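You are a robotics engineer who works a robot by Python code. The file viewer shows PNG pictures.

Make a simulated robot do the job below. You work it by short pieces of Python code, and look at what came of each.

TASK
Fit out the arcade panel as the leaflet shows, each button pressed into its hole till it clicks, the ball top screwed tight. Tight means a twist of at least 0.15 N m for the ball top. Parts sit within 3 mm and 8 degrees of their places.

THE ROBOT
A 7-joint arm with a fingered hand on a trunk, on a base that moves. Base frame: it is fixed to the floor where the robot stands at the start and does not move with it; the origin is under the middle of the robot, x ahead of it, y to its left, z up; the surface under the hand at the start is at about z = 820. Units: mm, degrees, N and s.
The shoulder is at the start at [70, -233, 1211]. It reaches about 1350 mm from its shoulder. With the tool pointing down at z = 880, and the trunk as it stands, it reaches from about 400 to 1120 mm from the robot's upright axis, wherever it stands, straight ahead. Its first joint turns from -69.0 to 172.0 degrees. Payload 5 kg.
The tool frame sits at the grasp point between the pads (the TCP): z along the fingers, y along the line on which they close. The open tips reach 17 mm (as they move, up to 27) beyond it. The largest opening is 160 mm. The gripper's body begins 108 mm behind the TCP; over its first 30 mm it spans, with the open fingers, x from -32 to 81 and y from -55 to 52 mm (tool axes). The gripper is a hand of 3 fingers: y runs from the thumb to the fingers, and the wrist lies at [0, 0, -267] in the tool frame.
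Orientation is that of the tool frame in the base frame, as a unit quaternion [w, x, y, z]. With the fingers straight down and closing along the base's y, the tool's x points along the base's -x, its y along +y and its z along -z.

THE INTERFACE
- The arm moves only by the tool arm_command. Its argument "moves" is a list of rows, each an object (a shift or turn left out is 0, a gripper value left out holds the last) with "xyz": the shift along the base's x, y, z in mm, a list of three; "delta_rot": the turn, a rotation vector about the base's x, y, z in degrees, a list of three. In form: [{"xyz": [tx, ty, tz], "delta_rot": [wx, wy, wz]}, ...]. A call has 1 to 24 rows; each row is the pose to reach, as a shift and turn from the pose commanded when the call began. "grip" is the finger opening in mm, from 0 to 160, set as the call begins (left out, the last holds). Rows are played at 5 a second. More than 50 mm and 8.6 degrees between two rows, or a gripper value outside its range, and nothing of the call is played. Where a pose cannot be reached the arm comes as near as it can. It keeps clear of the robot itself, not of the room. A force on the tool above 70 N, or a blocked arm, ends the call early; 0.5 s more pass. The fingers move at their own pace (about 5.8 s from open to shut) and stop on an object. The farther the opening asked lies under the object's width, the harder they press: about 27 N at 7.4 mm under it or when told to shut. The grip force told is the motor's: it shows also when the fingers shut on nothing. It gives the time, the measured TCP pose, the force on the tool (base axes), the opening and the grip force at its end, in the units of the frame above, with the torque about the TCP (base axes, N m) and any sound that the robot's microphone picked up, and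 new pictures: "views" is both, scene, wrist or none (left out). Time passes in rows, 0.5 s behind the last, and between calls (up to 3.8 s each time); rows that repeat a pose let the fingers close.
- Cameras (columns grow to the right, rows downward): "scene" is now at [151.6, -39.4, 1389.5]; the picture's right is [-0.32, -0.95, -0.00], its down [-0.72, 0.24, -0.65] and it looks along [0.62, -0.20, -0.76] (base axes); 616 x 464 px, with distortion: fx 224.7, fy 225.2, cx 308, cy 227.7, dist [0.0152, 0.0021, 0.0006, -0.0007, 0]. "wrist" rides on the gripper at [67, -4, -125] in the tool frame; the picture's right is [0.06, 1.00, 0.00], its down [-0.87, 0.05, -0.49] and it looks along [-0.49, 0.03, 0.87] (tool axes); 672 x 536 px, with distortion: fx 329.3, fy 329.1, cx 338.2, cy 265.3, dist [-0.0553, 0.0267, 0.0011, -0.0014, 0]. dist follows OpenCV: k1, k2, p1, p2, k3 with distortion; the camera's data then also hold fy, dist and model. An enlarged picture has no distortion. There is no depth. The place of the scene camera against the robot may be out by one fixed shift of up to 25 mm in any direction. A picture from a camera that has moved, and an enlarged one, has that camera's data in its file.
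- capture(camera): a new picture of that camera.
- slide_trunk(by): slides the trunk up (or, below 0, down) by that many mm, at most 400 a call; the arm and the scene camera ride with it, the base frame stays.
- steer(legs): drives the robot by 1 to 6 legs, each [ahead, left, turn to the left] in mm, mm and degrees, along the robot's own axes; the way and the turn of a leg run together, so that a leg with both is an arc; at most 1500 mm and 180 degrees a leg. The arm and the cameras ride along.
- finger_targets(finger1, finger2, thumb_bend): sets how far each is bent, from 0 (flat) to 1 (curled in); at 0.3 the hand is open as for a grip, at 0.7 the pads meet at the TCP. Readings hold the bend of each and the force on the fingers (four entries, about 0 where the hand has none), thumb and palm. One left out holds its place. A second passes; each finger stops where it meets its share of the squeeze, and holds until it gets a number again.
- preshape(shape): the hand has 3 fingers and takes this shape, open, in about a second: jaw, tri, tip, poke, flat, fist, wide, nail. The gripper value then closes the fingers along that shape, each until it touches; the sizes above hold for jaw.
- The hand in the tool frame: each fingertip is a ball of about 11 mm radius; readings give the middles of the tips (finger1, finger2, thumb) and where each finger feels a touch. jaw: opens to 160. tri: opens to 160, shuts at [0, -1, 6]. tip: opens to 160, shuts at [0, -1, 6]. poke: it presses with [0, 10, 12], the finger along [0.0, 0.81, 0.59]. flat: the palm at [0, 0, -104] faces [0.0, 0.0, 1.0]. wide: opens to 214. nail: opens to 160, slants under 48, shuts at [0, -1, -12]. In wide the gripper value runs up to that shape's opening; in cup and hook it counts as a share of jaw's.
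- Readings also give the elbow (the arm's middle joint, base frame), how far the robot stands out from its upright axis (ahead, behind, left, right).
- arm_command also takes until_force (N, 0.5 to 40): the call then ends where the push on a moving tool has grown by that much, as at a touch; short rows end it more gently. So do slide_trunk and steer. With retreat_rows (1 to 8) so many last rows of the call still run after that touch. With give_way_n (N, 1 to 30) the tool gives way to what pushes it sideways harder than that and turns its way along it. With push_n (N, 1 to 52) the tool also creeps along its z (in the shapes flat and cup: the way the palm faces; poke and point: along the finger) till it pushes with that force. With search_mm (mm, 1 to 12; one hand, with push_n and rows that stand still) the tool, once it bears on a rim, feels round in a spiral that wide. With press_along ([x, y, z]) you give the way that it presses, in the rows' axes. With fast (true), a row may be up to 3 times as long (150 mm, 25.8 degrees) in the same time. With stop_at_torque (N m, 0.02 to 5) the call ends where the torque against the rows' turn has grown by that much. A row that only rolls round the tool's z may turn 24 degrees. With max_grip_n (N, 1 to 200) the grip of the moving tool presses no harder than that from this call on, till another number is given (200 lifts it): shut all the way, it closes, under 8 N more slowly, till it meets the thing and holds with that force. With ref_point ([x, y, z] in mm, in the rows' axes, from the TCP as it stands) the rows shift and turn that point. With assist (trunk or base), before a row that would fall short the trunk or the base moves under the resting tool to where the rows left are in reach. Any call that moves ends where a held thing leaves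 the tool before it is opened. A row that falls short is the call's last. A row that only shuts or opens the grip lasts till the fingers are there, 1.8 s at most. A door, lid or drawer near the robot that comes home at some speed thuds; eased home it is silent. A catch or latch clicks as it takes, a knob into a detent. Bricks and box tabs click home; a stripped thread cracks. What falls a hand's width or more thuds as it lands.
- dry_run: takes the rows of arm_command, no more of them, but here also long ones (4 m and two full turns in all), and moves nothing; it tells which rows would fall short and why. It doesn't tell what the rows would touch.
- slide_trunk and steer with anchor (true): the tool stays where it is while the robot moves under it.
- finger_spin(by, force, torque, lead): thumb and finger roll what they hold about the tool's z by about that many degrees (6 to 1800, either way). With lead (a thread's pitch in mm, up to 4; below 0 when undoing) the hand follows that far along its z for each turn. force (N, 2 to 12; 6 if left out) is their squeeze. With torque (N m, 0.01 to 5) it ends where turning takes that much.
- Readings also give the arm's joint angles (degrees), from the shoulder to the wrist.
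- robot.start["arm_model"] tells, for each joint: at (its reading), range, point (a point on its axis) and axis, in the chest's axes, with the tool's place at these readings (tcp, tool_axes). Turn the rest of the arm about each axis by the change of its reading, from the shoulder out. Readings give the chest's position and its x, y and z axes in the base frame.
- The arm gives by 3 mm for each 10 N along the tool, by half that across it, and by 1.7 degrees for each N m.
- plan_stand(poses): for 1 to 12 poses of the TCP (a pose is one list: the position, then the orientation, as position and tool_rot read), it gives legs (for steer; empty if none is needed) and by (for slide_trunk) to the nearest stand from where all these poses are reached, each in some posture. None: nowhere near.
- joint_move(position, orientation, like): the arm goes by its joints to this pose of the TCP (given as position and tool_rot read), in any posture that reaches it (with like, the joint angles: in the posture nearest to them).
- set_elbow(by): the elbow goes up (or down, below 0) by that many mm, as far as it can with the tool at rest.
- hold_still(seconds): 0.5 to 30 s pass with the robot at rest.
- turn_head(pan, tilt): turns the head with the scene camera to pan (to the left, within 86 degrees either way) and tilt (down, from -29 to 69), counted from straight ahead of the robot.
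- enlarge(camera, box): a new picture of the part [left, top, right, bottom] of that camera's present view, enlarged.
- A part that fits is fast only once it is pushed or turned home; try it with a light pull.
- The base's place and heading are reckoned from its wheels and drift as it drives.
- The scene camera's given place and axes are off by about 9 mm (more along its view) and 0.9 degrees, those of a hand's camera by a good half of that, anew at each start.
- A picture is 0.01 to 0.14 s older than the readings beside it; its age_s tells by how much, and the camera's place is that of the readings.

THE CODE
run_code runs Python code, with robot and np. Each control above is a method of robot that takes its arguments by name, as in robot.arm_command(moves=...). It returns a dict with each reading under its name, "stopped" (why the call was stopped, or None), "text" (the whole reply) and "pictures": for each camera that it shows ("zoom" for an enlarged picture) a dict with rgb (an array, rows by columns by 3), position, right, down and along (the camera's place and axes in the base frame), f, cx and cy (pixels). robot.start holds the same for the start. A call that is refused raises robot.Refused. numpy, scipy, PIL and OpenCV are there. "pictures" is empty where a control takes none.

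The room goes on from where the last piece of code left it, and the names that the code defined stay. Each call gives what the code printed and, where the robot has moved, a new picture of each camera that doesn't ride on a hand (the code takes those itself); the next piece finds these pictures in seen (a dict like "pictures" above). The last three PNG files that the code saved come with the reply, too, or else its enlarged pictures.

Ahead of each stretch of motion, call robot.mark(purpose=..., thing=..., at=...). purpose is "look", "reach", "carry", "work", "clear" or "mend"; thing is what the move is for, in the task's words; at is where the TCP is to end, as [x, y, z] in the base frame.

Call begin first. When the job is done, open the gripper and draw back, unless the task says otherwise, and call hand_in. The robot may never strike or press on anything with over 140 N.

Request:
begin()

```text
The code runs in /workdir/runs/start0.
t: 0.0
position: [633.5, -491.4, 1104.9]
tool_rot: [0.0, -0.001, 1.0, 0.001]
force: [-0.6, 0.4, -0.5]
moment: [0.01, 0.01, -0.02]
finger_gap: 159.7
grasp_force: 0.0
shape: jaw
bend: [0.3, 0.3, 0.3]
finger forces: [0.0, 0.1, 0.0, 0.0, 0.0, 0.0]
fingertips: [[15.1, 89.9, 6.2], [-14.4, 89.5, 7.1], [0.1, -92.4, 4.8]]
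joint angles: [-16.4, 137.3, 13.1, 114.1, -60.0, 36.0, 46.8]
elbow: [223.6, -606.7, 1598.8]
trunk travel left (down, up): [-601.0, 339.0]
robot x, y, heading: [-3.0, 1.4, -0.0]
stands out: [697.0, 280.0, 280.0, 715.0]
chest position: [3.7, -6.1, 1210.0]
chest axes: [[1.0, 0.0, -0.003], [0.0, 1.0, 0.0049], [0.003, -0.0049, 1.0]]
head pan, tilt: [-18.5, 49.0]
at 0 s; pictures: scene
```

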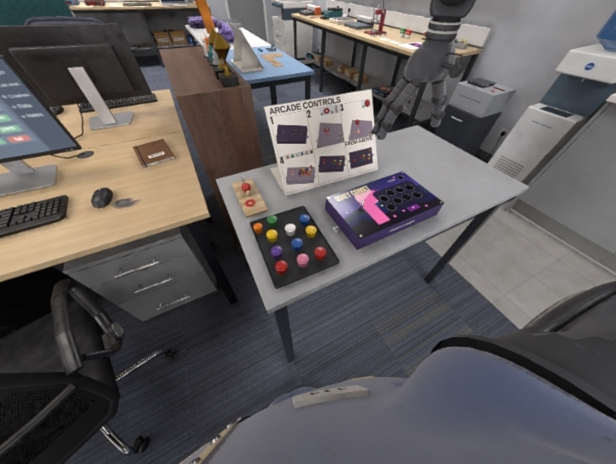

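```python
from PIL import Image
def sv(p,n):
    Image.fromarray(p['rgb']).save(n)
print(robot.start.keys())
for k,v in robot.start['pictures']['scene'].items():
    if k!='rgb': print(k,v)
r=robot.enlarge(camera='scene',box=[260,85,385,200]); zl=r['pictures']['zoom']; sv(zl,'leaf.png'); print(r['text'])
print({k:v for k,v in zl.items() if k!='rgb'}, zl['rgb'].shape)
r=robot.enlarge(camera='scene',box=[222,170,347,295]); zt=r['pictures']['zoom']; sv(zt,'tray.png')
r=robot.enlarge(camera='scene',box=[320,160,450,255]); zp=r['pictures']['zoom']; sv(zp,'panel.png')
print(robot.start['arm_model'])
```

```text
dict_keys(['stopped', 'text', 't', 'position', 'tool_rot', 'force', 'moment', 'finger_gap', 'grasp_force', 'shape', 'bend', 'finger forces', 'fingertips', 'joint angles', 'elbow', 'trunk travel left (down, up)', 'robot x, y, heading', 'stands out', 'chest position', 'chest axes', 'head pan, tilt', 'pictures', 'arm_model'])
position [ 151.6  -39.4 1389.5]
right [-0.3167 -0.9485 -0.0037]
down [-0.7179  0.2422 -0.6526]
along [ 0.6199 -0.204  -0.7577]
f 224.7
cx 308.0
cy 227.7
fy 225.2
dist [ 0.0152  0.0021  0.0006 -0.0007  0.    ]
model radial
age_s 0.092
4.05 times; it has an f, cx and cy of its own
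{'position': array([ 151.6,  -39.4, 1389.5]), 'right': array([-0.3167, -0.9485, -0.0037]), 'down': array([-0.7179,  0.2422, -0.6526]), 'along': array([ 0.6199, -0.204 , -0.7577]), 'f': 910.3, 'cx': 249.3, 'cy': 573.6, 'age_s': 0.092} (462, 616, 3)
{'at': [-16.44, 137.3, 13.1, 114.07, -59.99, 36.0, 46.83], 'range': [[-66.0, 170.0], [-23.0, 147.0], [-147.0, 147.0], [2.0, 144.0], [-84.0, 84.0], [-115.0, 115.0], [-172.0, 172.0]], 'point': [[66.4, -139.3, 1.4], [66.4, -227.2, 1.9], [101.0, -340.9, 121.3], [218.8, -599.8, 395.2], [584.1, -439.6, 246.2], [624.9, -478.1, 170.5], [625.2, -478.6, 115.5]], 'axis': [[0.0, -1.0, 0.0049], [-0.96, 0.0014, 0.2801], [0.2059, -0.6746, 0.7089], [-0.0325, 0.7193, 0.694], [0.5868, -0.5483, 0.5958], [0.6843, 0.7292, -0.0029], [0.0052, -0.0089, -0.9999]], 'slides': [False, False, False, False, False, False, False], 'tcp': [626.3, -480.5, -96.2], 'tool_axes': [[-1.0, 0.0003, -0.0052], [0.0003, 1.0, -0.0089], [0.0052, -0.0089, -0.9999]]}
at 0 s; pictures: leaf.png, tray.png, panel.png
```

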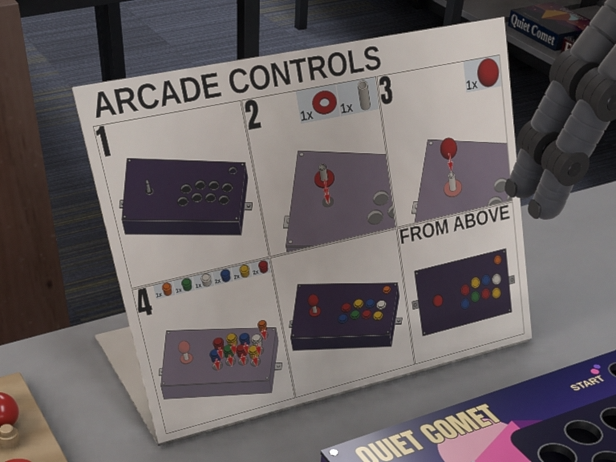

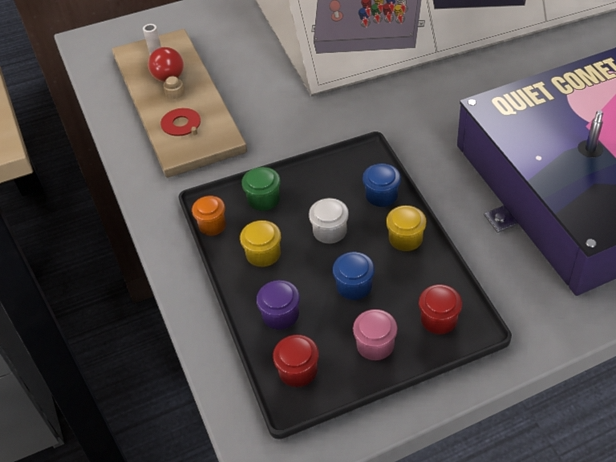

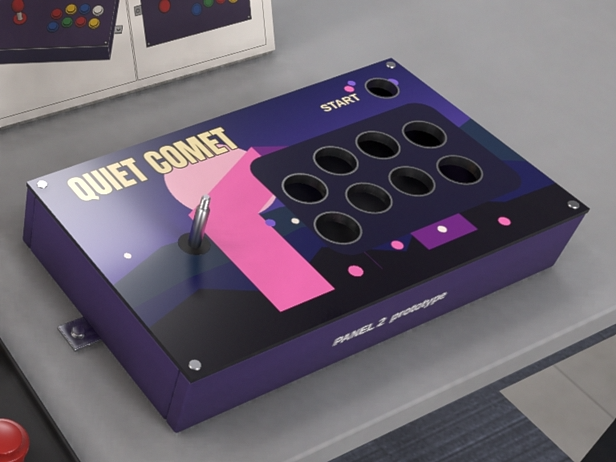

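```python
def zoom(cam,box,n,scale=1):
    r=robot.enlarge(camera=cam,box=box); z=r['pictures']['zoom']
    im=Image.fromarray(z['rgb'])
    if scale!=1: im=im.resize((int(im.width*scale),int(im.height*scale)),Image.LANCZOS)
    im.save(n); return z
a=zoom('scene',[305,98,375,151],'l1.png',1.6)
a=zoom('scene',[275,145,325,185],'l2.png',1.6)
a=zoom('scene',[338,138,382,174],'l3.png',1.6)
```

```text
at 0 s; pictures: l1.png, l2.png, l3.png
```

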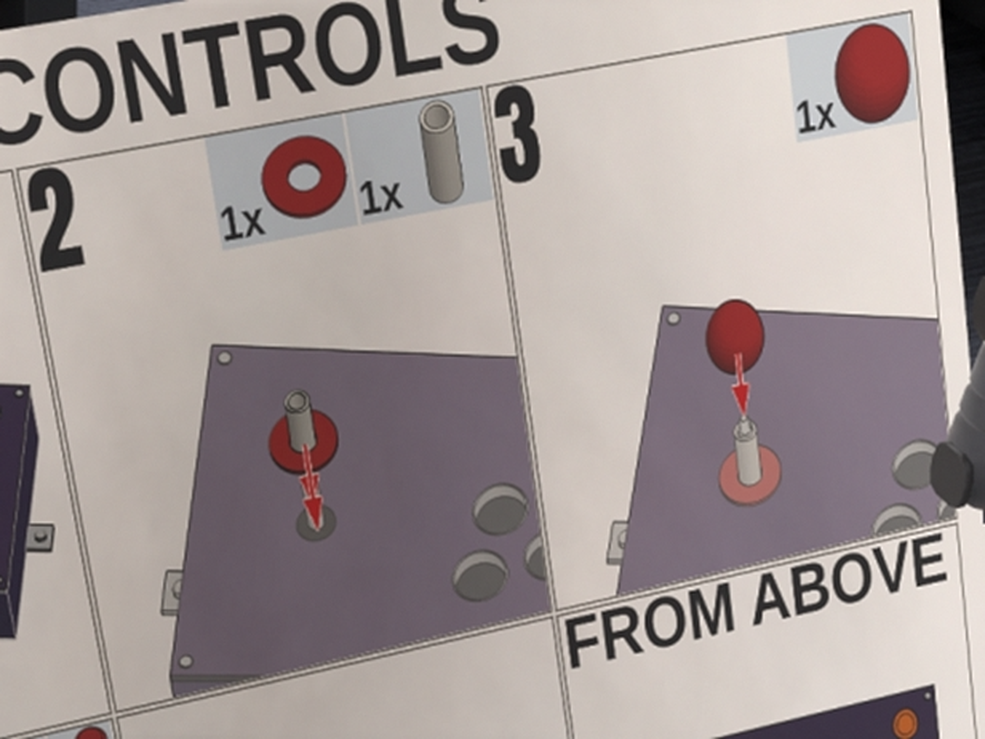

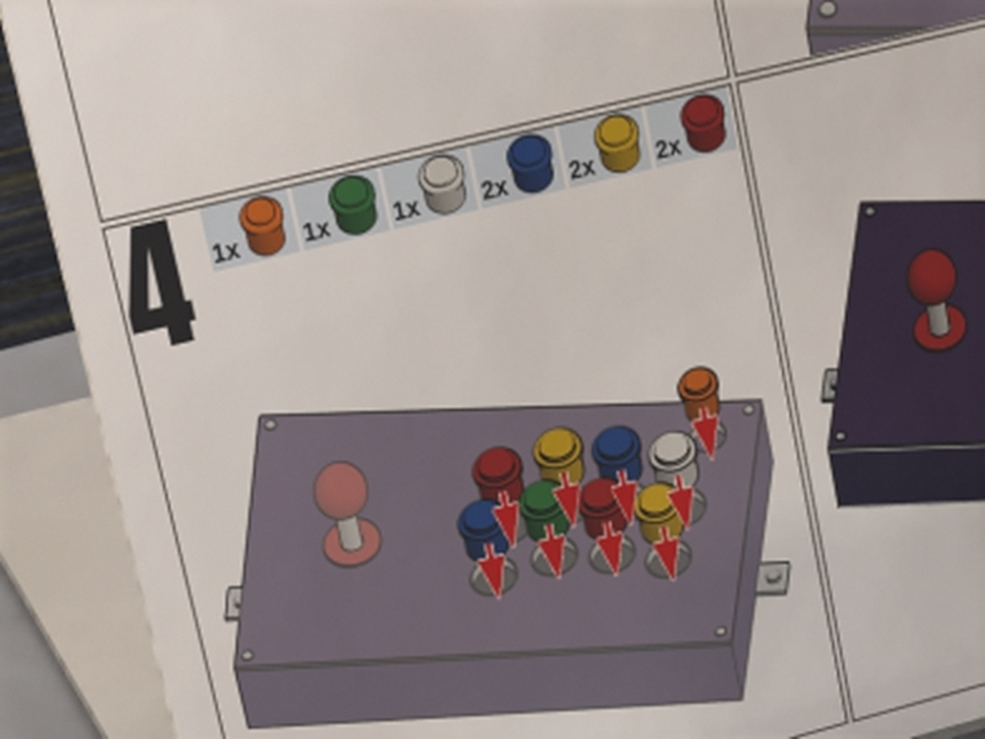

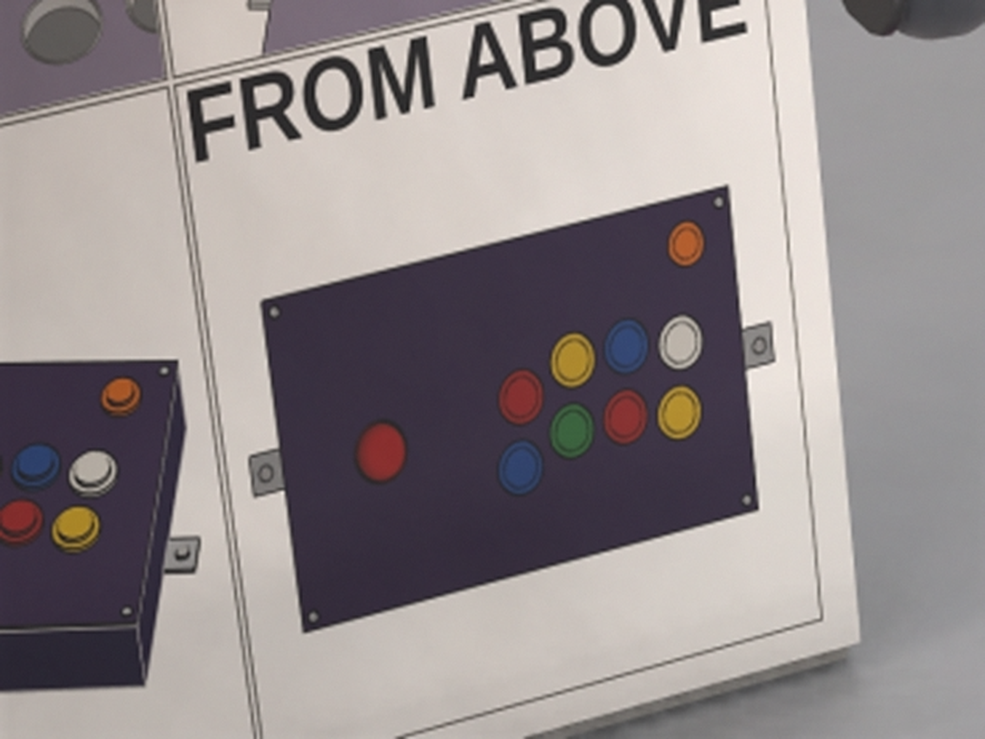

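```python
zb=zoom('scene',[222,173,282,218],'b1.png',1.6)
zs=zoom('scene',[335,187,385,225],'b2.png',1.6)
r=robot.capture(camera='wrist'); w0=r['pictures']['wrist']; sv(w0,'w0.png'); print({k:v for k,v in w0.items() if k!='rgb'})
```

```text
{'position': array([ 566. , -496.8, 1229.6]), 'right': array([-0.0637,  0.998 ,  0.0027]), 'down': array([0.8693, 0.0542, 0.4914]), 'along': array([ 0.4902,  0.0337, -0.8709]), 'f': 329.3, 'cx': 338.2, 'cy': 265.3, 'fy': 329.1, 'dist': array([-0.0553,  0.0267,  0.0011, -0.0014,  0.    ]), 'model': 'radial', 'age_s': 0.114}
at 0 s; pictures: b1.png, b2.png, w0.png
```

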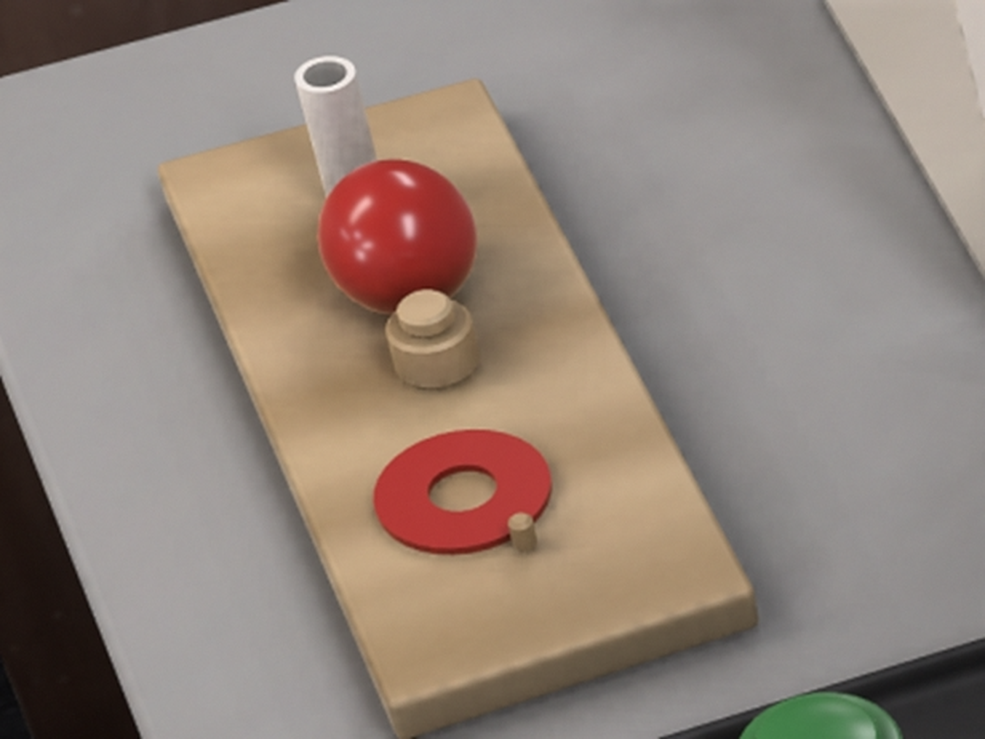

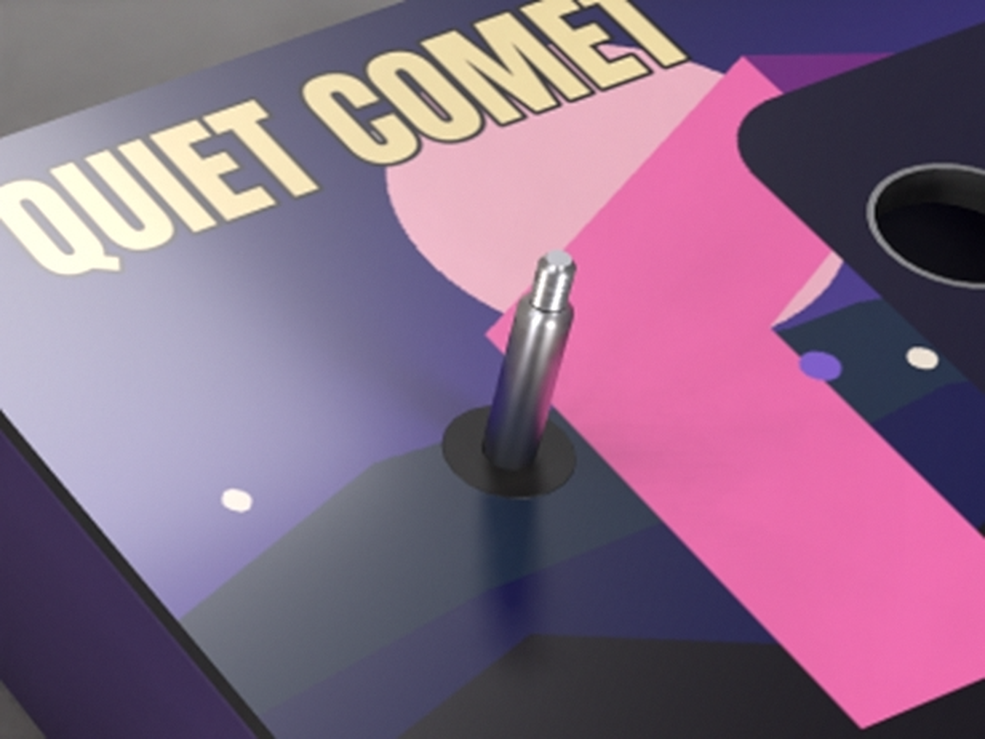

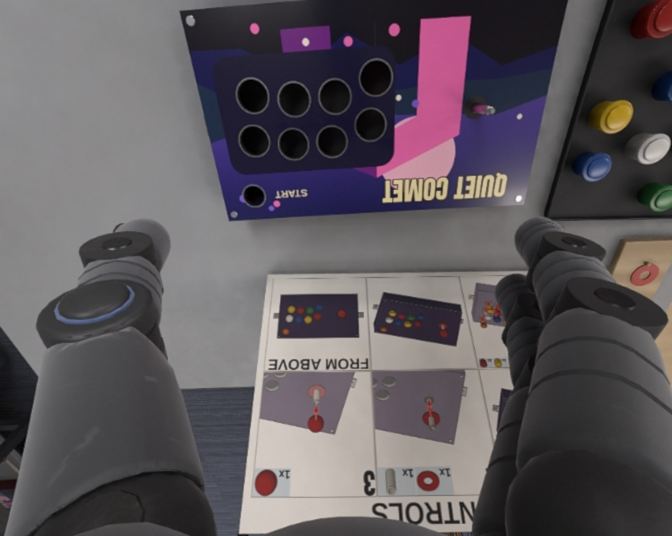

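```python
import cv2
from scipy.spatial.transform import Rotation as Rot
from scipy.optimize import least_squares
def ray(p,u,v):
    fx=p['f']; fy=p.get('fy',fx)
    if 'dist' in p:
        K=np.array([[fx,0,p['cx']],[0,fy,p['cy']],[0,0,1.]])
        x,y=cv2.undistortPoints(np.array([[[u,v]]],float),K,np.array(p['dist'],float))[0,0]
    else:
        x=(u-p['cx'])/fx; y=(v-p['cy'])/fy
    d=x*np.array(p['right'])+y*np.array(p['down'])+np.array(p['along'])
    return np.array(p['position'],float),d/np.linalg.norm(d)
def atz(p,u,v,z):
    o,d=ray(p,u,v); return o+d*(z-o[2])/d[2]
def tri(rs):
    A=np.zeros((3,3)); b=np.zeros(3)
    for o,d in rs:
        M=np.eye(3)-np.outer(d,d); A+=M; b+=M@o
    X=np.linalg.solve(A,b)
    return X,[float(np.linalg.norm(np.cross(X-o,d))) for o,d in rs]
np.set_printoptions(precision=2,suppress=True,linewidth=150)
wa=zoom('wrist',[175,5,445,225],'wa.png')
wb=zoom('wrist',[400,60,590,215],'wb.png')
wc=zoom('wrist',[572,220,672,320],'wc.png')
for z in (wa,wb,wc): print(z['rgb'].shape,z['f'],z['cx'],z['cy'])
```

```text
(538, 672, 3) 775.4 403.3 632.5
(538, 672, 3) 1092.0 -199.2 705.1
(538, 672, 3) 1713.4 -1150.5 245.5
at 0 s; pictures: wa.png, wb.png, wc.png
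```

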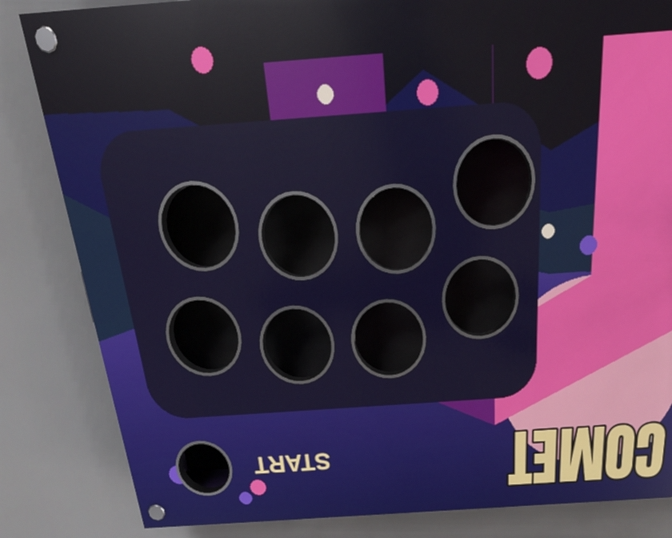

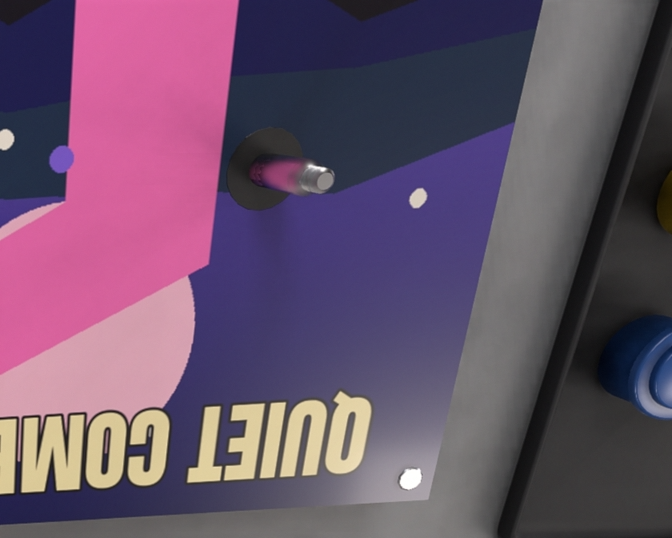

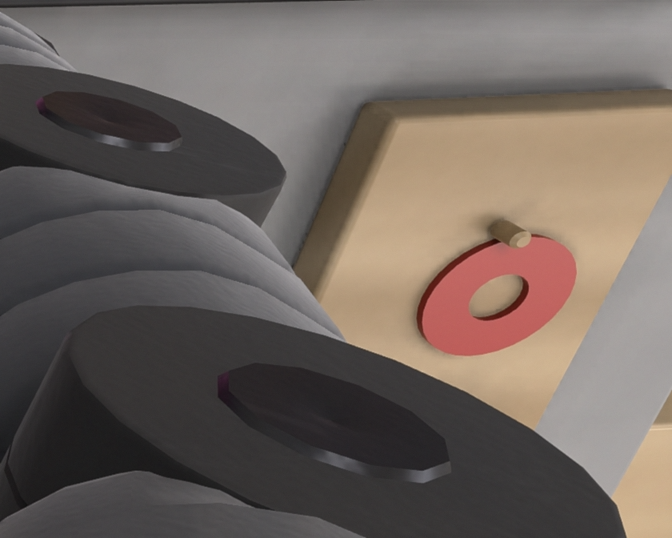

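```python
H={'f1':((304,187),(480,297)),'f2':((335,160),(388.5,338.5)),'f3':((377,144.5),(297,344.5)),'f4':((424,134),(203.5,336)),
'n1':((337.5,227.5),(494,181.5)),'n2':((368,197.5),(395.5,228)),'n3':((411.5,181),(298,235.5)),'n4':((459.5,169),(198.5,226)),'st':((382,88),(204,468))}
for k,(a,b) in H.items():
    print(k,*tri([ray(zp,*a),ray(wa,*b)]))
print('shaft top',*tri([ray(zs,556/1.6,259/1.6),ray(wb,324,180)]))
print('shaft base',*tri([ray(zs,509/1.6,451/1.6),ray(wb,265,168)]))
print('dot',*tri([ray(zs,237/1.6,500/1.6),ray(wb,418,198)]))
print('washer',*tri([ray(zb,462/1.6,488/1.6),ray(wc,499,296)]))
print('peg top',*tri([ray(zb,521/1.6,521/1.6),ray(wc,520,239)]))
print('board corner',*tri([ray(zb,748/1.6,583/1.6),ray(wc,398,116)]))
```

```text
f1 [ 603.69 -459.16  883.39] [4.254977080530288, 4.254977080530312]
f2 [ 622.35 -495.9   882.98] [4.318152000748076, 4.318152000748124]
f3 [ 627.23 -534.24  883.46] [4.555364568661989, 4.555364568661885]
f4 [ 626.01 -573.18  884.41] [4.542637605136037, 4.542637605136036]
n1 [ 561.64 -458.95  883.49] [3.3589529081773173, 3.35895290817726]
n2 [ 580.38 -495.54  883.73] [3.956006161196702, 3.956006161196883]
n3 [ 585.35 -533.97  884.15] [3.8884592292248596, 3.8884592292247593]
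n4 [ 584.38 -572.59  885.67] [3.9515775652875296, 3.9515775652874803]
st [ 684.39 -576.89  882.65] [4.995574654803493, 4.995574654803384]
shaft top [ 579.85 -360.34  923.98] [3.064862017113886, 3.0648620171139402]
shaft base [ 579.39 -359.98  882.48] [3.0075985786393233, 3.007598578639141]
dot [ 584.12 -313.25  881.72] [2.7587929601111436, 2.7587929601109797]
washer [780.6  -30.29 833.4 ] [3.7027627285305167, 3.7027627285306375]
peg top [760.19 -40.75 838.87] [3.5491306632381754, 3.549130663238301]
board corner [730.89 -83.97 832.94] [4.55268046192539, 4.552680461925384]
at 0 s; pictures: none, as the robot has not moved
```

```python
def size(p,a,b,z,s=1.6):
    A=atz(p,a[0]/s,a[1]/s,z);B=atz(p,b[0]/s,b[1]/s,z); return (A+B)/2,np.linalg.norm(A-B)
print('washer out',size(zb,(374,497),(551,480),834))
print('washer in',size(zb,(428,491),(497,485),834))
print('sleeve out',size(zb,(295,77),(355,71),865))
print('sleeve in',size(zb,(303,76),(347,71),865))
print('ball',size(zb,(319,240),(477,232),850))
print('ped',size(zb,(386,332),(472,322),844),size(zb,(398,308),(451,303),849))
for c in [(160,163),(481,78),(748,583),(392,708)]: print('board',atz(zb,c[0]/1.6,c[1]/1.6,832))
print('shaft',size(zs,(524,303),(574,313),915),size(zs,(537,268),(576,274),922))
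print('leaf bottom',atz(zl,157,443,820),atz(zl,531,338,820), atz(w0,268,275,820))
print('leaf TR',tri([ray(zl,503,18),ray(w0,240,534)]))
print('leaf ball',tri([ray(zl,488,72),ray(w0,266,482)]))
B0={'orange':(208,208),'green':(261,180),'blueF':(382,177),'white':(329,212),'yellowR':(407,220),'yellowL':(260,235),'blueN':(353,267),'purple':(277,296),'redR':(441,301),'pink':(375,327),'redL':(295,353)}
for k,c in B0.items(): print(k,atz(zt,*c,850))
z1=zoom('scene',[268,238,334,288],'t1.png',1.6)
z2=zoom('scene',[245,205,305,250],'t2.png',1.6)
```

```text
washer out (array([785.02, -29.16, 834.  ]), np.float64(38.296391702001))
washer in (array([785.19, -29.15, 834.  ]), np.float64(14.937984317568498))
sleeve out (array([900.31, -21.58, 865.  ]), np.float64(13.66823089871571))
sleeve in (array([900.5, -21.6, 865. ]), np.float64(10.02105075690122))
ball (array([855.53, -28.73, 850.  ]), np.float64(35.617460000241266))
ped (array([829.06, -30.52, 844.  ]), np.float64(19.04057624468332)) (array([830.53, -30.76, 849.  ]), np.float64(11.698027207343728))
board [924.92  21.84 832.  ]
board [933.44 -56.63 832.  ]
board [737.99 -82.54 832.  ]
board [725.21  -4.64 832.  ]
shaft (array([ 581.41, -358.9 ,  915.  ]), np.float64(7.875117341615475)) (array([ 582.29, -359.26,  922.  ]), np.float64(6.054933689839074))
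leaf bottom [ 799.45 -161.74  820.  ] [ 834.78 -580.2   820.  ] [ 819.04 -581.77  820.  ]
leaf TR (array([ 992.15, -574.12, 1073.92]), [2.999881251521113, 2.999881251520457])
leaf ball (array([ 962.99, -551.47, 1037.05]), [4.818559947172787, 4.8185599471727665])
orange [649.97 -34.58 850.  ]
green [667.69 -84.93 850.  ]
blueF [ 636.88 -187.52  850.  ]
white [ 612.32 -131.95  850.  ]
yellowR [ 582.51 -192.24  850.  ]
yellowL [606.25 -70.47 850.  ]
blueN [ 549.35 -134.59  850.  ]
purple [541.08 -69.73 850.  ]
redR [ 495.43 -190.38  850.  ]
pink [ 488.99 -134.14  850.  ]
redL [486.19 -70.6  850.  ]
at 0 s; pictures: t1.png, t2.png
```

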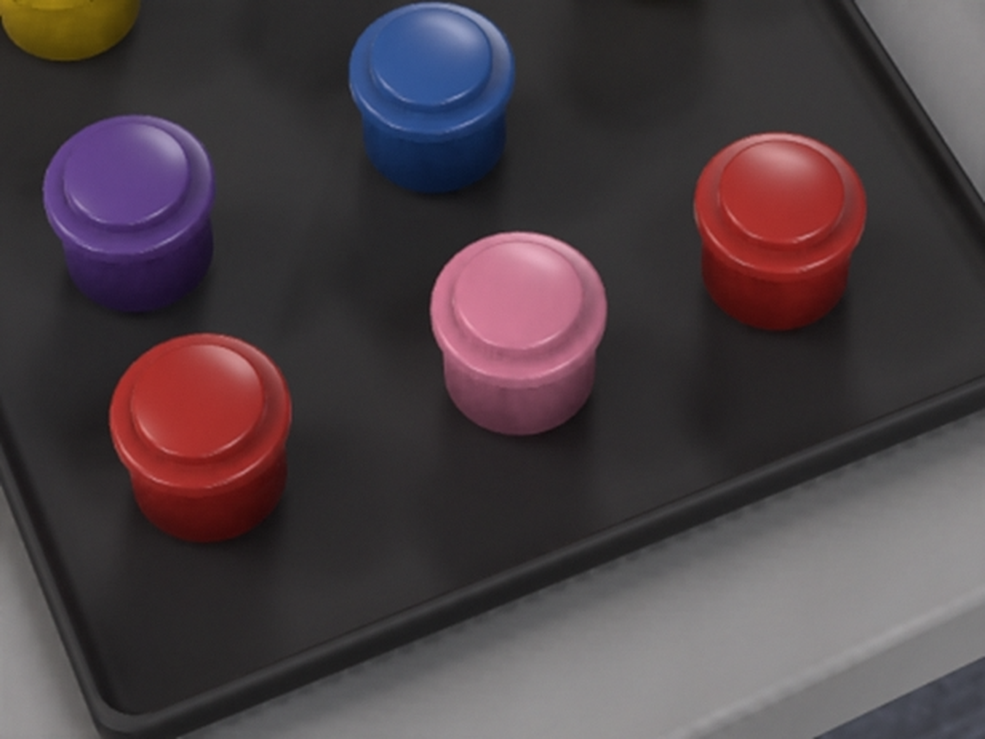

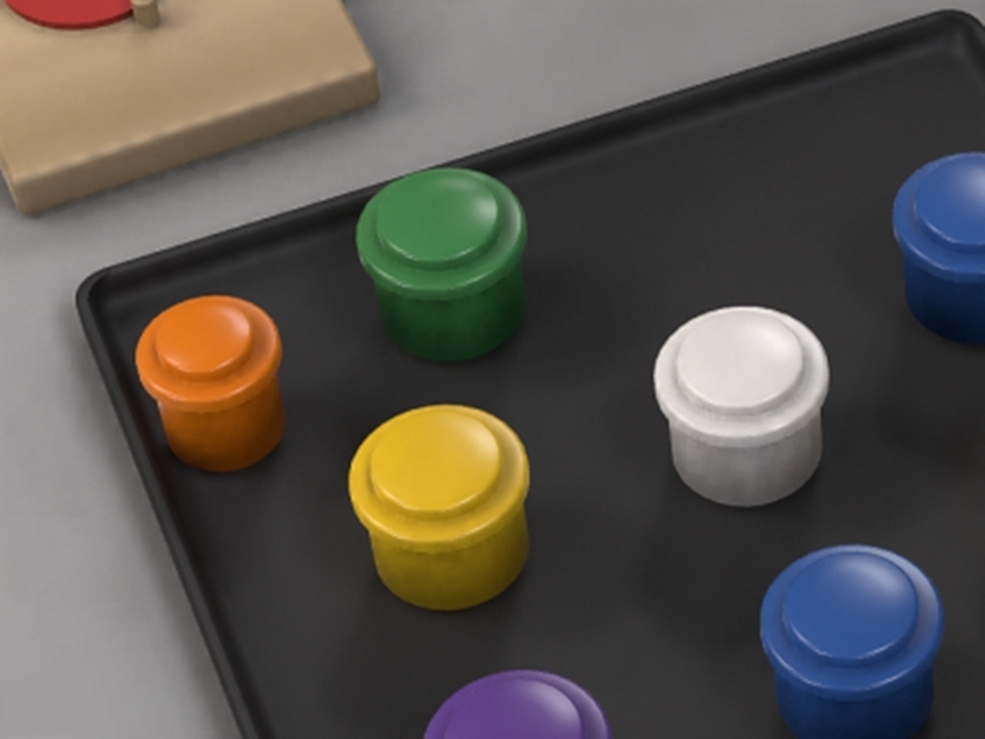

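```python
R0=np.array([[-1,0,0],[0,1,0],[0,0,-1.]])
def q2R(q): return Rot.from_quat([q[1],q[2],q[3],q[0]]).as_matrix()
def Ryaw(a): return Rot.from_euler('z',a,degrees=True).as_matrix()@R0
S={'p':np.array(robot.start['position'],float),'R':q2R(robot.start['tool_rot']),'last':robot.start}
def show(r,keys=('t','position','tool_rot','force','moment','finger_gap','grasp_force','finger forces','fingertips')):
    print('stopped:',r.get('stopped'),'|',' | '.join(f"{k}: {r.get(k)}" for k in keys))
    known=('t:','position','tool_rot','force:','moment','finger_gap','grasp_force','shape','bend','finger forces','fingertips','joint angles','elbow','trunk travel','robot x','stands out','chest','head pan')
    for l in r['text'].split('\n'):
        if not l.startswith(known): print('   >>',l)
def rows_path(pts,R=None,step=35,astep=7,ease=True,nmin=1):
    P=np.array([S['p']]+[np.array(p,float) for p in pts])
    seg=np.linalg.norm(np.diff(P,axis=0),axis=1); L=np.r_[0,np.cumsum(seg)]
    rv=np.zeros(3) if R is None else Rot.from_matrix(R@S['R'].T).as_rotvec(degrees=True)
    k=1.25 if ease else 1
    n=int(max(nmin,np.ceil(k*L[-1]/step),np.ceil(k*np.linalg.norm(rv)/astep))); n=min(n,24)
    t=np.arange(1,n+1)/n
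    s=0.5*t+0.5*(3*t**2-2*t**3) if ease else t
    return [{'xyz':[float(np.interp(si*L[-1],L,P[:,j])-S['p'][j]) for j in range(3)],'delta_rot':(rv*si).tolist()} for si in s]
def go(pts,R=None,step=35,astep=7,ease=True,nmin=1,quiet=False,**kw):
    if np.ndim(pts)==1: pts=[pts]
    rows=rows_path(pts,R,step,astep,ease,nmin)
    r=robot.arm_command(moves=rows,**kw); S['last']=r
    if r['stopped'] or 'push_n' in kw or 'give_way_n' in kw:
        S['p']=np.array(r['position'],float)
        if R is not None: S['R']=q2R(r['tool_rot'])
    else:
        S['p']=np.array(pts[-1],float)
        if R is not None: S['R']=R
    if not quiet: show(r)
    return r
print(robot.dry_run(moves=rows_path([[690,-270,1040],[781,-30,930],[781,-30,850]],R0))['text'])
print(robot.dry_run(moves=rows_path([[690,-270,1040],[900,-22,930],[900,-22,850]],R0))['text'])
robot.mark(purpose='reach',thing='dust washer',at=[781,-30,850])
r=robot.preshape(shape='nail'); print(r['text'])
V={}
V[0]=dict(p=np.array(robot.start['position']),R=q2R(robot.start['tool_rot']))
r=robot.capture(camera='wrist'); sv(r['pictures']['wrist'],'w.png')
```

```text
would fall short: row 14, 15, 16, 17, 18, 19, 20, 21, 22 (row 14: joint 1, 2 at its end (1 is at the shoulder); short by 13.0 mm and 0.0 degrees; another posture of the arm reaches the last pose; with assist the robot looks for a place from which the rows are in reach)
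fingertips at the last pose, as now bent (base frame): [[764.0, 61.0, 844.0], [794.0, 61.0, 844.0], [779.0, -121.0, 847.0]]
would fall short: row 14, 15, 16, 17, 18, 19, 20, 21, 22, 23, 24 (row 14: joint 1, 2, 5 at its end (1 is at the shoulder); short by 18.0 mm and 0.0 degrees; another posture of the arm reaches the last pose; with assist the robot looks for a place from which the rows are in reach)
fingertips at the last pose, as now bent (base frame): [[883.0, 69.0, 844.0], [913.0, 69.0, 844.0], [898.0, -113.0, 847.0]]
t: 0.9
position: [633.1, -491.0, 1105.2]
tool_rot: [-0.001, -0.001, 1.0, 0.001]
force: [0.3, -0.2, 0.5]
moment: [-0.03, 0.01, 0.0]
finger_gap: 159.7
grasp_force: 0.0
shape: nail
bend: [0.3, 0.3, 0.3]
finger forces: [0.0, 0.0, 0.1, 0.0, 0.1, 0.1]
fingertips: [[15.1, 89.9, 6.2], [-14.4, 89.5, 7.1], [0.1, -92.4, 4.8]]
joint angles: [-16.4, 137.3, 13.1, 114.1, -60.0, 36.1, 46.8]
elbow: [224.3, -610.1, 1604.0]
trunk travel left (down, up): [-601.0, 339.0]
robot x, y, heading: [-3.0, 1.4, -0.0]
stands out: [697.0, 280.0, 280.0, 715.0]
chest position: [3.8, -6.1, 1210.0]
chest axes: [[1.0, 0.0, -0.003], [0.0, 1.0, 0.005], [0.003, -0.005, 1.0]]
head pan, tilt: [-18.5, 49.0]
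at 1 s; pictures: scene, w.png
```

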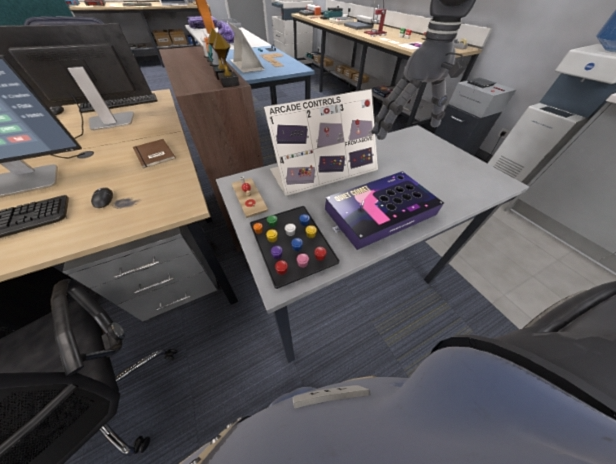

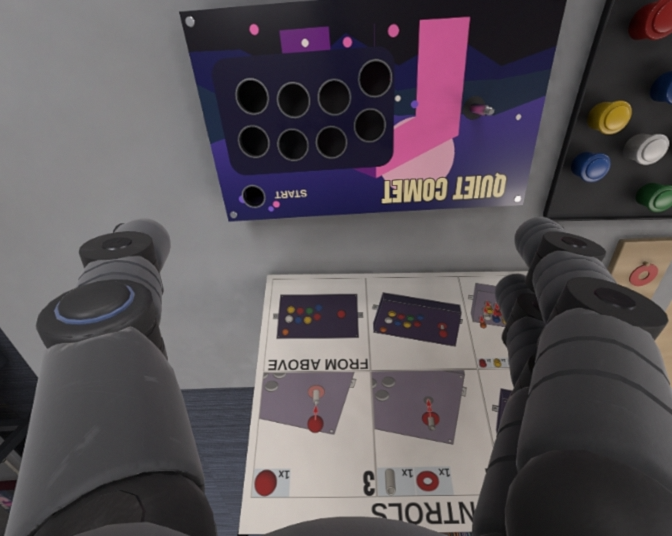

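```python
AM=robot.start['arm_model']
q0=np.array(AM['at']); PT=np.array(AM['point']); AX=np.array(AM['axis']); AX/=np.linalg.norm(AX,axis=1)[:,None]; RG=np.array(AM['range'])
def fk(q):
    R=np.eye(3); t=np.zeros(3); el=None
    for i in range(7):
        Ri=Rot.from_rotvec(AX[i]*np.radians(q[i]-q0[i])).as_matrix(); ti=PT[i]-Ri@PT[i]
        t=R@ti+t; R=R@Ri
        if i==2: el=R@PT[3]+t
    return R@np.array(AM['tcp'])+t, R@np.array(AM['tool_axes']).T, el
def ik(p,R,chest,qi,wm=1.0):
    mid=RG.mean(1); half=(RG[:,1]-RG[:,0])/2
    def f(q):
        a,b,_=fk(q)
        return np.r_[a+chest-p, 300*Rot.from_matrix(b@R.T).as_rotvec(), wm*((q-mid)/half)**4]
    s=least_squares(f,np.clip(qi,RG[:,0]+.1,RG[:,1]-.1),bounds=(RG[:,0],RG[:,1]),max_nfev=100)
    return s.x,np.linalg.norm(s.fun[:6]),fk(s.x)[2]+chest
ch=np.array([3.7,-6.1,1210.])
rng=np.random.default_rng(0)
for p in ([781,-30,850],[900,-22,870],[486,-70,850],[580,-360,950],[684,-577,900],[633,-491,1105]):
    print(p)
    q,e,el=ik(np.array(p),R0,ch,q0); print('  cur',q.round(),round(e,1),el.round())
    seen_=[]
    for k in range(6):
        q,e,el=ik(np.array(p),R0,ch,rng.uniform(RG[:,0],RG[:,1]))
        if e<1 and not any(np.abs(q-s).max()<20 for s in seen_): seen_.append(q); print('     ',q.round(),el.round())
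qq=[0,0,1,0]
print(robot.plan_stand(poses=[p+qq for p in ([781,-30,850],[900,-22,870],[486,-70,850],[580,-360,950],[684,-577,900])])['text'])
```

```text
[781, -30, 850]
  cur [-66. 147.  57. 110. -52.  10.  77.] 101.2 [ 524. -512. 1395.]
[900, -22, 870]
  cur [-66. 147.  57. 101. -48.  12.  70.] 143.4 [ 524. -512. 1394.]
      [ 108.   11. -123.   76.  -66.   24.   65.] [ 605. -311. 1367.]
[486, -70, 850]
  cur [-66. 147.  62. 139. -60.   2. 102.] 36.4 [ 524. -510. 1397.]
[580, -360, 950]
  cur [-36. 130.  31. 129. -60.  17.  67.] 0.0 [ 320. -646. 1501.]
      [ 131.   58. -130.  128.  -75.   14.   65.] [ 328. -693. 1408.]
[684, -577, 900]
  cur [-38. 127.  16. 104. -56.  21.  38.] 0.0 [ 313. -674. 1463.]
      [ 125.   66. -132.  102.  -78.   12.   32.] [ 293. -734. 1339.]
      [118.  -6. 122. 104.  56.  21.  83.] [ 574. -209. 1461.]
      [-38. 127.  16. 104. -56.  21.  38.] [ 313. -674. 1463.]
[633, -491, 1105]
  cur [-19. 133.  18. 113. -65.  34.  45.] 0.0 [ 230. -633. 1574.]
      [ 152.   57. -144.  112.  -82.   28.   41.] [ 248. -690. 1487.]
      [-19. 133.  18. 113. -65.  34.  45.] [ 230. -633. 1574.]
      [141. -14. 124. 114.  53.  38.  83.] [ 434. -125. 1627.]
legs: []
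by: 0.0
at 1 s; pictures: scene
```

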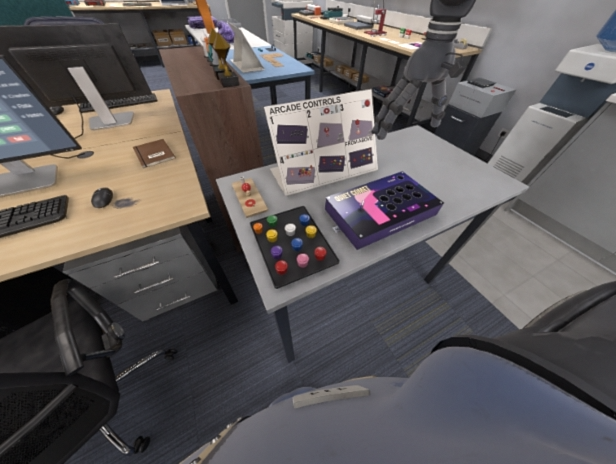

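```python
W=[[781,-30,845],[900,-22,860],[900,-22,960],[486,-70,850],[486,-70,940],[650,-35,850],[580,-360,950],[560,-460,900],[684,-577,900],[584,-573,900]]
def evalstand(dx,dy,th,dz,yaw=0):
    Rz=Rot.from_euler('z',-th,degrees=True).as_matrix(); out=[]
    for p in W:
        pp=Rz@(np.array(p)-[dx,dy,0])
        q,e,el=ik(pp,Rz@Ryaw(yaw),ch+[0,0,dz],q0)
        m=np.minimum(q-RG[:,0],RG[:,1]-q)
        out.append((round(float(m.min()-e)),int(m.argmin())+1))
    return out
for c in [(0,0,20,0),(0,0,25,0),(0,0,30,0),(0,200,0,0),(0,280,0,0),(0,120,15,0),(0,120,20,0),(0,0,25,-100),(0,250,0,-100),(0,120,20,-100)]:
    print(c,evalstand(*c))
s0=robot.start['pictures']['scene']
for n,uv,z in [('chair wheel',(172,355),30),('chair wheel',(140,445),30),('arm rest',(118,340),680),('seat',(112,400),480),('table leg',(290,360),0),('table corner',(268,311),820),('desk corner',(209,216),820)]:
    print(n,atz(s0,*uv,z))
```

```text
(0, 0, 20, 0) [(6, 2), (2, 2), (2, 2), (-25, 4), (-34, 4), (8, 2), (7, 4), (11, 4), (27, 2), (22, 4)]
(0, 0, 25, 0) [(10, 2), (7, 2), (7, 2), (-39, 4), (-49, 4), (12, 2), (6, 4), (10, 4), (25, 2), (21, 2)]
(0, 0, 30, 0) [(15, 2), (12, 2), (11, 2), (-53, 4), (-63, 4), (11, 4), (5, 4), (10, 4), (23, 2), (17, 2)]
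(0, 200, 0, 0) [(0, 2), (-50, 2), (-31, 1), (2, 4), (1, 4), (5, 2), (23, 2), (26, 2), (23, 2), (27, 2)]
(0, 280, 0, 0) [(4, 2), (-20, 1), (-3, 1), (4, 4), (3, 4), (10, 2), (23, 2), (27, 2), (22, 2), (27, 2)]
(0, 120, 15, 0) [(9, 2), (4, 2), (4, 2), (-28, 4), (-37, 4), (13, 2), (15, 4), (21, 4), (28, 2), (25, 2)]
(0, 120, 20, 0) [(14, 2), (9, 2), (9, 2), (-41, 4), (-50, 4), (13, 4), (14, 4), (20, 4), (27, 2), (23, 2)]
(0, 0, 25, -100) [(11, 2), (7, 2), (5, 2), (-49, 4), (-40, 4), (13, 4), (7, 4), (10, 4), (19, 2), (15, 2)]
(0, 250, 0, -100) [(3, 2), (-13, 1), (-14, 5), (2, 4), (3, 4), (9, 2), (18, 2), (21, 2), (19, 2), (22, 2)]
(0, 120, 20, -100) [(14, 2), (9, 2), (7, 2), (-50, 4), (-42, 4), (12, 4), (16, 4), (17, 2), (21, 2), (17, 2)]
chair wheel [647.75 564.87  30.  ]
chair wheel [327.15 668.92  30.  ]
arm rest [502.67 424.35 680.  ]
seat [410.84 534.34 480.  ]
table leg [427.59 -24.     0.  ]
table corner [386.49  -8.88 820.  ]
desk corner [779.39 118.07 820.  ]
at 1 s; pictures: none, as the robot has not moved
```

```python
for c in [(-70,0,25,0),(-70,0,30,0),(-90,0,30,0),(-80,60,28,0),(-90,0,35,0),(-70,0,30,100),(-70,100,25,0)]:
    print(c,evalstand(*c))
qb=np.array([125,50,-130,110,-75,15,60.])
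for dz in (0,-150,150):
    out=[]
    for p in W:
        q,e,el=ik(np.array(p),R0,ch+[0,0,dz],qb); m=np.minimum(q-RG[:,0],RG[:,1]-q); out.append((round(float(m.min()-e)),int(m.argmin())+1))
    print('other',dz,out)
```

```text
(-70, 0, 25, 0) [(9, 2), (4, 2), (4, 2), (1, 4), (0, 4), (12, 2), (14, 4), (18, 4), (27, 2), (24, 2)]
(-70, 0, 30, 0) [(13, 2), (9, 1), (8, 2), (-4, 4), (-13, 4), (17, 2), (13, 4), (17, 4), (25, 2), (21, 2)]
(-90, 0, 30, 0) [(13, 2), (7, 1), (7, 2), (2, 4), (0, 4), (16, 2), (15, 4), (19, 4), (26, 2), (22, 2)]
(-80, 60, 28, 0) [(15, 2), (9, 1), (9, 2), (0, 4), (-8, 4), (19, 2), (18, 4), (23, 2), (27, 2), (22, 2)]
(-90, 0, 35, 0) [(18, 2), (12, 1), (12, 2), (-2, 4), (-11, 4), (20, 4), (15, 4), (19, 4), (24, 2), (18, 2)]
(-70, 0, 30, 100) [(6, 1), (1, 1), (9, 1), (4, 4), (-2, 4), (10, 1), (14, 4), (19, 4), (32, 2), (27, 2)]
(-70, 100, 25, 0) [(15, 2), (9, 1), (9, 2), (-2, 4), (-10, 4), (19, 2), (20, 4), (23, 2), (27, 2), (24, 2)]
other 0 [(20, 5), (18, 5), (18, 5), (6, 4), (5, 4), (21, 5), (9, 5), (5, 5), (6, 5), (0, 5)]
other -150 [(19, 5), (17, 5), (16, 5), (5, 4), (8, 4), (21, 5), (6, 5), (1, 5), (2, 5), (-29, 5)]
other 150 [(20, 5), (19, 5), (19, 5), (13, 4), (8, 4), (21, 5), (13, 5), (11, 5), (13, 5), (10, 5)]
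at 1 s; pictures: none, as the robot has not moved
```

```python
for tgt,dz in (([640,-250,1080],150),([680,-150,1050],150),([640,-250,1050],0),([680,-150,1050],100)):
    c2=ch+[0,0,dz]
    q,e,el=ik(np.array(tgt),R0,c2,qb); print(tgt,dz,q.round(),e)
    for s in np.linspace(0,1,9):
        a,b,el=fk(q0+(q-q0)*s); print('   ',(a+c2).round(),b[:,2].round(2),(el+c2).round())
for p in W:
    q,e,el=ik(np.array(p),R0,ch+[0,0,150],qb); print(p,q.round(),el.round())
```

```text
[640, -250, 1080] 150 [ 123.   44. -124.  123.  -69.   14.   74.] 0.0017435769069574349
    [ 630. -487. 1264.] [ 0.01 -0.01 -1.  ] [ 222. -606. 1755.]
    [ 566. -594. 1246.] [ 0.1   0.11 -0.99] [ 101. -689. 1690.]
    [ 525. -620. 1176.] [ 0.16  0.26 -0.95] [  34. -751. 1581.]
    [ 528. -570. 1096.] [ 0.17  0.43 -0.89] [  36. -786. 1461.]
    [ 558. -469. 1042.] [ 0.12  0.55 -0.83] [ 101. -795. 1368.]
    [ 589. -354. 1024.] [ 0.02  0.58 -0.82] [ 206. -778. 1329.]
    [ 606. -262. 1027.] [-0.07  0.5  -0.87] [ 319. -738. 1357.]
    [ 618. -223. 1043.] [-0.08  0.29 -0.95] [ 404. -678. 1446.]
    [ 640. -250. 1080.] [ 0.  0. -1.] [ 436. -603. 1577.]
[680, -150, 1050] 150 [ 117.   33. -122.  116.  -66.   14.   80.] 0.0012636810432109912
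    [ 630. -487. 1264.] [ 0.01 -0.01 -1.  ] [ 222. -606. 1755.]
    [ 573. -594. 1237.] [ 0.11  0.13 -0.99] [ 105. -697. 1679.]
    [ 542. -614. 1158.] [ 0.17  0.31 -0.94] [  47. -760. 1558.]
    [ 555. -552. 1072.] [ 0.17  0.48 -0.86] [  63. -792. 1429.]
    [ 593. -433. 1018.] [ 0.11  0.6  -0.79] [ 144. -791. 1332.]
    [ 626. -297. 1001.] [-0.01  0.63 -0.78] [ 264. -757. 1296.]
    [ 641. -186. 1007.] [-0.11  0.53 -0.84] [ 388. -696. 1331.]
    [ 651. -132. 1019.] [-0.12  0.31 -0.94] [ 480. -613. 1430.]
    [ 680. -150. 1050.] [ 0.  0. -1.] [ 513. -513. 1569.]
[640, -250, 1050] 0 [ 136.   43. -127.  121.  -71.   26.   72.] 0.0020414961832440565
    [ 630. -487. 1114.] [ 0.01 -0.01 -1.  ] [ 222. -606. 1605.]
    [ 564. -591. 1108.] [ 0.11  0.13 -0.99] [  92. -691. 1539.]
    [ 527. -610. 1047.] [ 0.18  0.31 -0.93] [  24. -752. 1424.]
    [ 536. -553.  982.] [ 0.19  0.5  -0.85] [  32. -787. 1303.]
    [ 572. -448.  947.] [ 0.12  0.62 -0.77] [ 108. -795. 1216.]
    [ 603. -332.  948.] [ 0.    0.64 -0.77] [ 220. -775. 1196.]
    [ 618. -245.  968.] [-0.09  0.54 -0.84] [ 328. -732. 1249.]
    [ 626. -214.  997.] [-0.1   0.31 -0.95] [ 392. -669. 1365.]
    [ 640. -250. 1050.] [ 0.  0. -1.] [ 387. -590. 1511.]
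[680, -150, 1050] 100 [ 122.   33. -122.  116.  -66.   18.   80.] 0.0012968179149843804
    [ 630. -487. 1214.] [ 0.01 -0.01 -1.  ] [ 222. -606. 1705.]
    [ 572. -592. 1192.] [ 0.11  0.14 -0.98] [ 102. -697. 1629.]
    [ 543. -609. 1117.] [ 0.18  0.32 -0.93] [  43. -761. 1507.]
    [ 559. -544. 1039.] [ 0.18  0.5  -0.84] [  61. -792. 1378.]
    [ 599. -424.  993.] [ 0.11  0.63 -0.77] [ 146. -790. 1285.]
    [ 632. -288.  985.] [-0.01  0.65 -0.76] [ 269. -757. 1256.]
    [ 645. -179.  997.] [-0.12  0.55 -0.83] [ 391. -695. 1302.]
    [ 653. -129. 1014.] [-0.12  0.32 -0.94] [ 475. -611. 1412.]
    [ 680. -150. 1050.] [ 0.  0. -1.] [ 494. -510. 1558.]
[781, -30, 845] [  95.   18. -117.   91.  -64.    4.   73.] [ 614. -376. 1391.]
[900, -22, 860] [  94.   11. -118.   70.  -65.   13.   61.] [ 627. -310. 1385.]
[900, -22, 960] [ 103.   11. -121.   75.  -65.   20.   64.] [ 617. -313. 1469.]
[486, -70, 850] [  96.   25. -121.  131.  -64.  -14.  102.] [ 593. -438. 1396.]
[486, -70, 940] [ 106.   25. -119.  136.  -63.   -5.  106.] [ 578. -439. 1493.]
[650, -35, 850] [  96.   22. -118.  110.  -63.   -3.   86.] [ 602. -412. 1403.]
[580, -360, 950] [ 110.   60. -123.  126.  -71.   -1.   63.] [ 368. -703. 1449.]
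[560, -460, 900] [ 102.   71. -119.  122.  -73.   -6.   49.] [ 281. -754. 1390.]
[684, -577, 900] [ 101.   68. -118.   99.  -71.    2.   30.] [ 313. -740. 1395.]
[584, -573, 900] [ 100.   77. -116.  111.  -74.   -3.   33.] [ 227. -774. 1377.]
at 1 s; pictures: none, as the robot has not moved
```

```python
r=robot.slide_trunk(by=130); show(r); print(r['chest position'])
w1=robot.capture(camera='wrist')['pictures']['wrist']
c2=np.array(r['chest position'])
tgt=[620,-220,1070]
q,e,el=ik(np.array(tgt),R0,c2,qb); print(q)
r=robot.joint_move(position=tgt,orientation=[0,0,1,0],like=q.tolist()); print(r['text'])
S['p']=np.array(tgt,float); S['R']=R0; S['last']=r
w2=robot.capture(camera='wrist')['pictures']['wrist']; sv(w2,'w.png')
```

```text
stopped: None | t: 3.0 | position: [633.8, -492.6, 1233.3] | tool_rot: [-0.001, -0.001, 1.0, 0.001] | force: [-0.6, -0.2, -0.4] | moment: [-0.01, 0.01, 0.02] | finger_gap: 159.7 | grasp_force: 0.0 | finger forces: [0.1, 0.0, 0.0, 0.0, 0.0, 0.0] | fingertips: [[15.1, 89.9, 6.2], [-14.4, 89.5, 7.1], [0.1, -92.4, 4.8]]
[5.2, -6.8, 1339.3]
[ 123.94   42.22 -123.32  125.58  -68.15   14.9    78.93]
t: 15.3
position: [620.2, -219.2, 1068.9]
tool_rot: [-0.001, -0.001, 1.0, 0.002]
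force: [-0.5, 0.5, 0.3]
moment: [-0.03, 0.02, 0.04]
finger_gap: 159.8
grasp_force: 0.1
shape: nail
bend: [0.3, 0.3, 0.3]
finger forces: [0.1, 0.0, 0.1, 0.0, 0.0, 0.0]
fingertips: [[13.7, 90.7, 6.6], [-15.1, 90.2, 5.7], [0.1, -92.4, 4.8]]
joint angles: [123.9, 42.2, -122.4, 125.9, -69.0, 15.0, 79.4]
elbow: [445.4, -590.3, 1569.1]
trunk travel left (down, up): [-731.0, 209.0]
robot x, y, heading: [-3.0, 1.4, -0.0]
stands out: [673.0, 280.0, 280.0, 688.0]
chest position: [4.3, -5.5, 1340.4]
chest axes: [[1.0, 0.0, -0.004], [0.0, 1.0, 0.004], [0.004, -0.004, 1.0]]
head pan, tilt: [-18.5, 49.0]
at 15 s; pictures: scene, w.png
```

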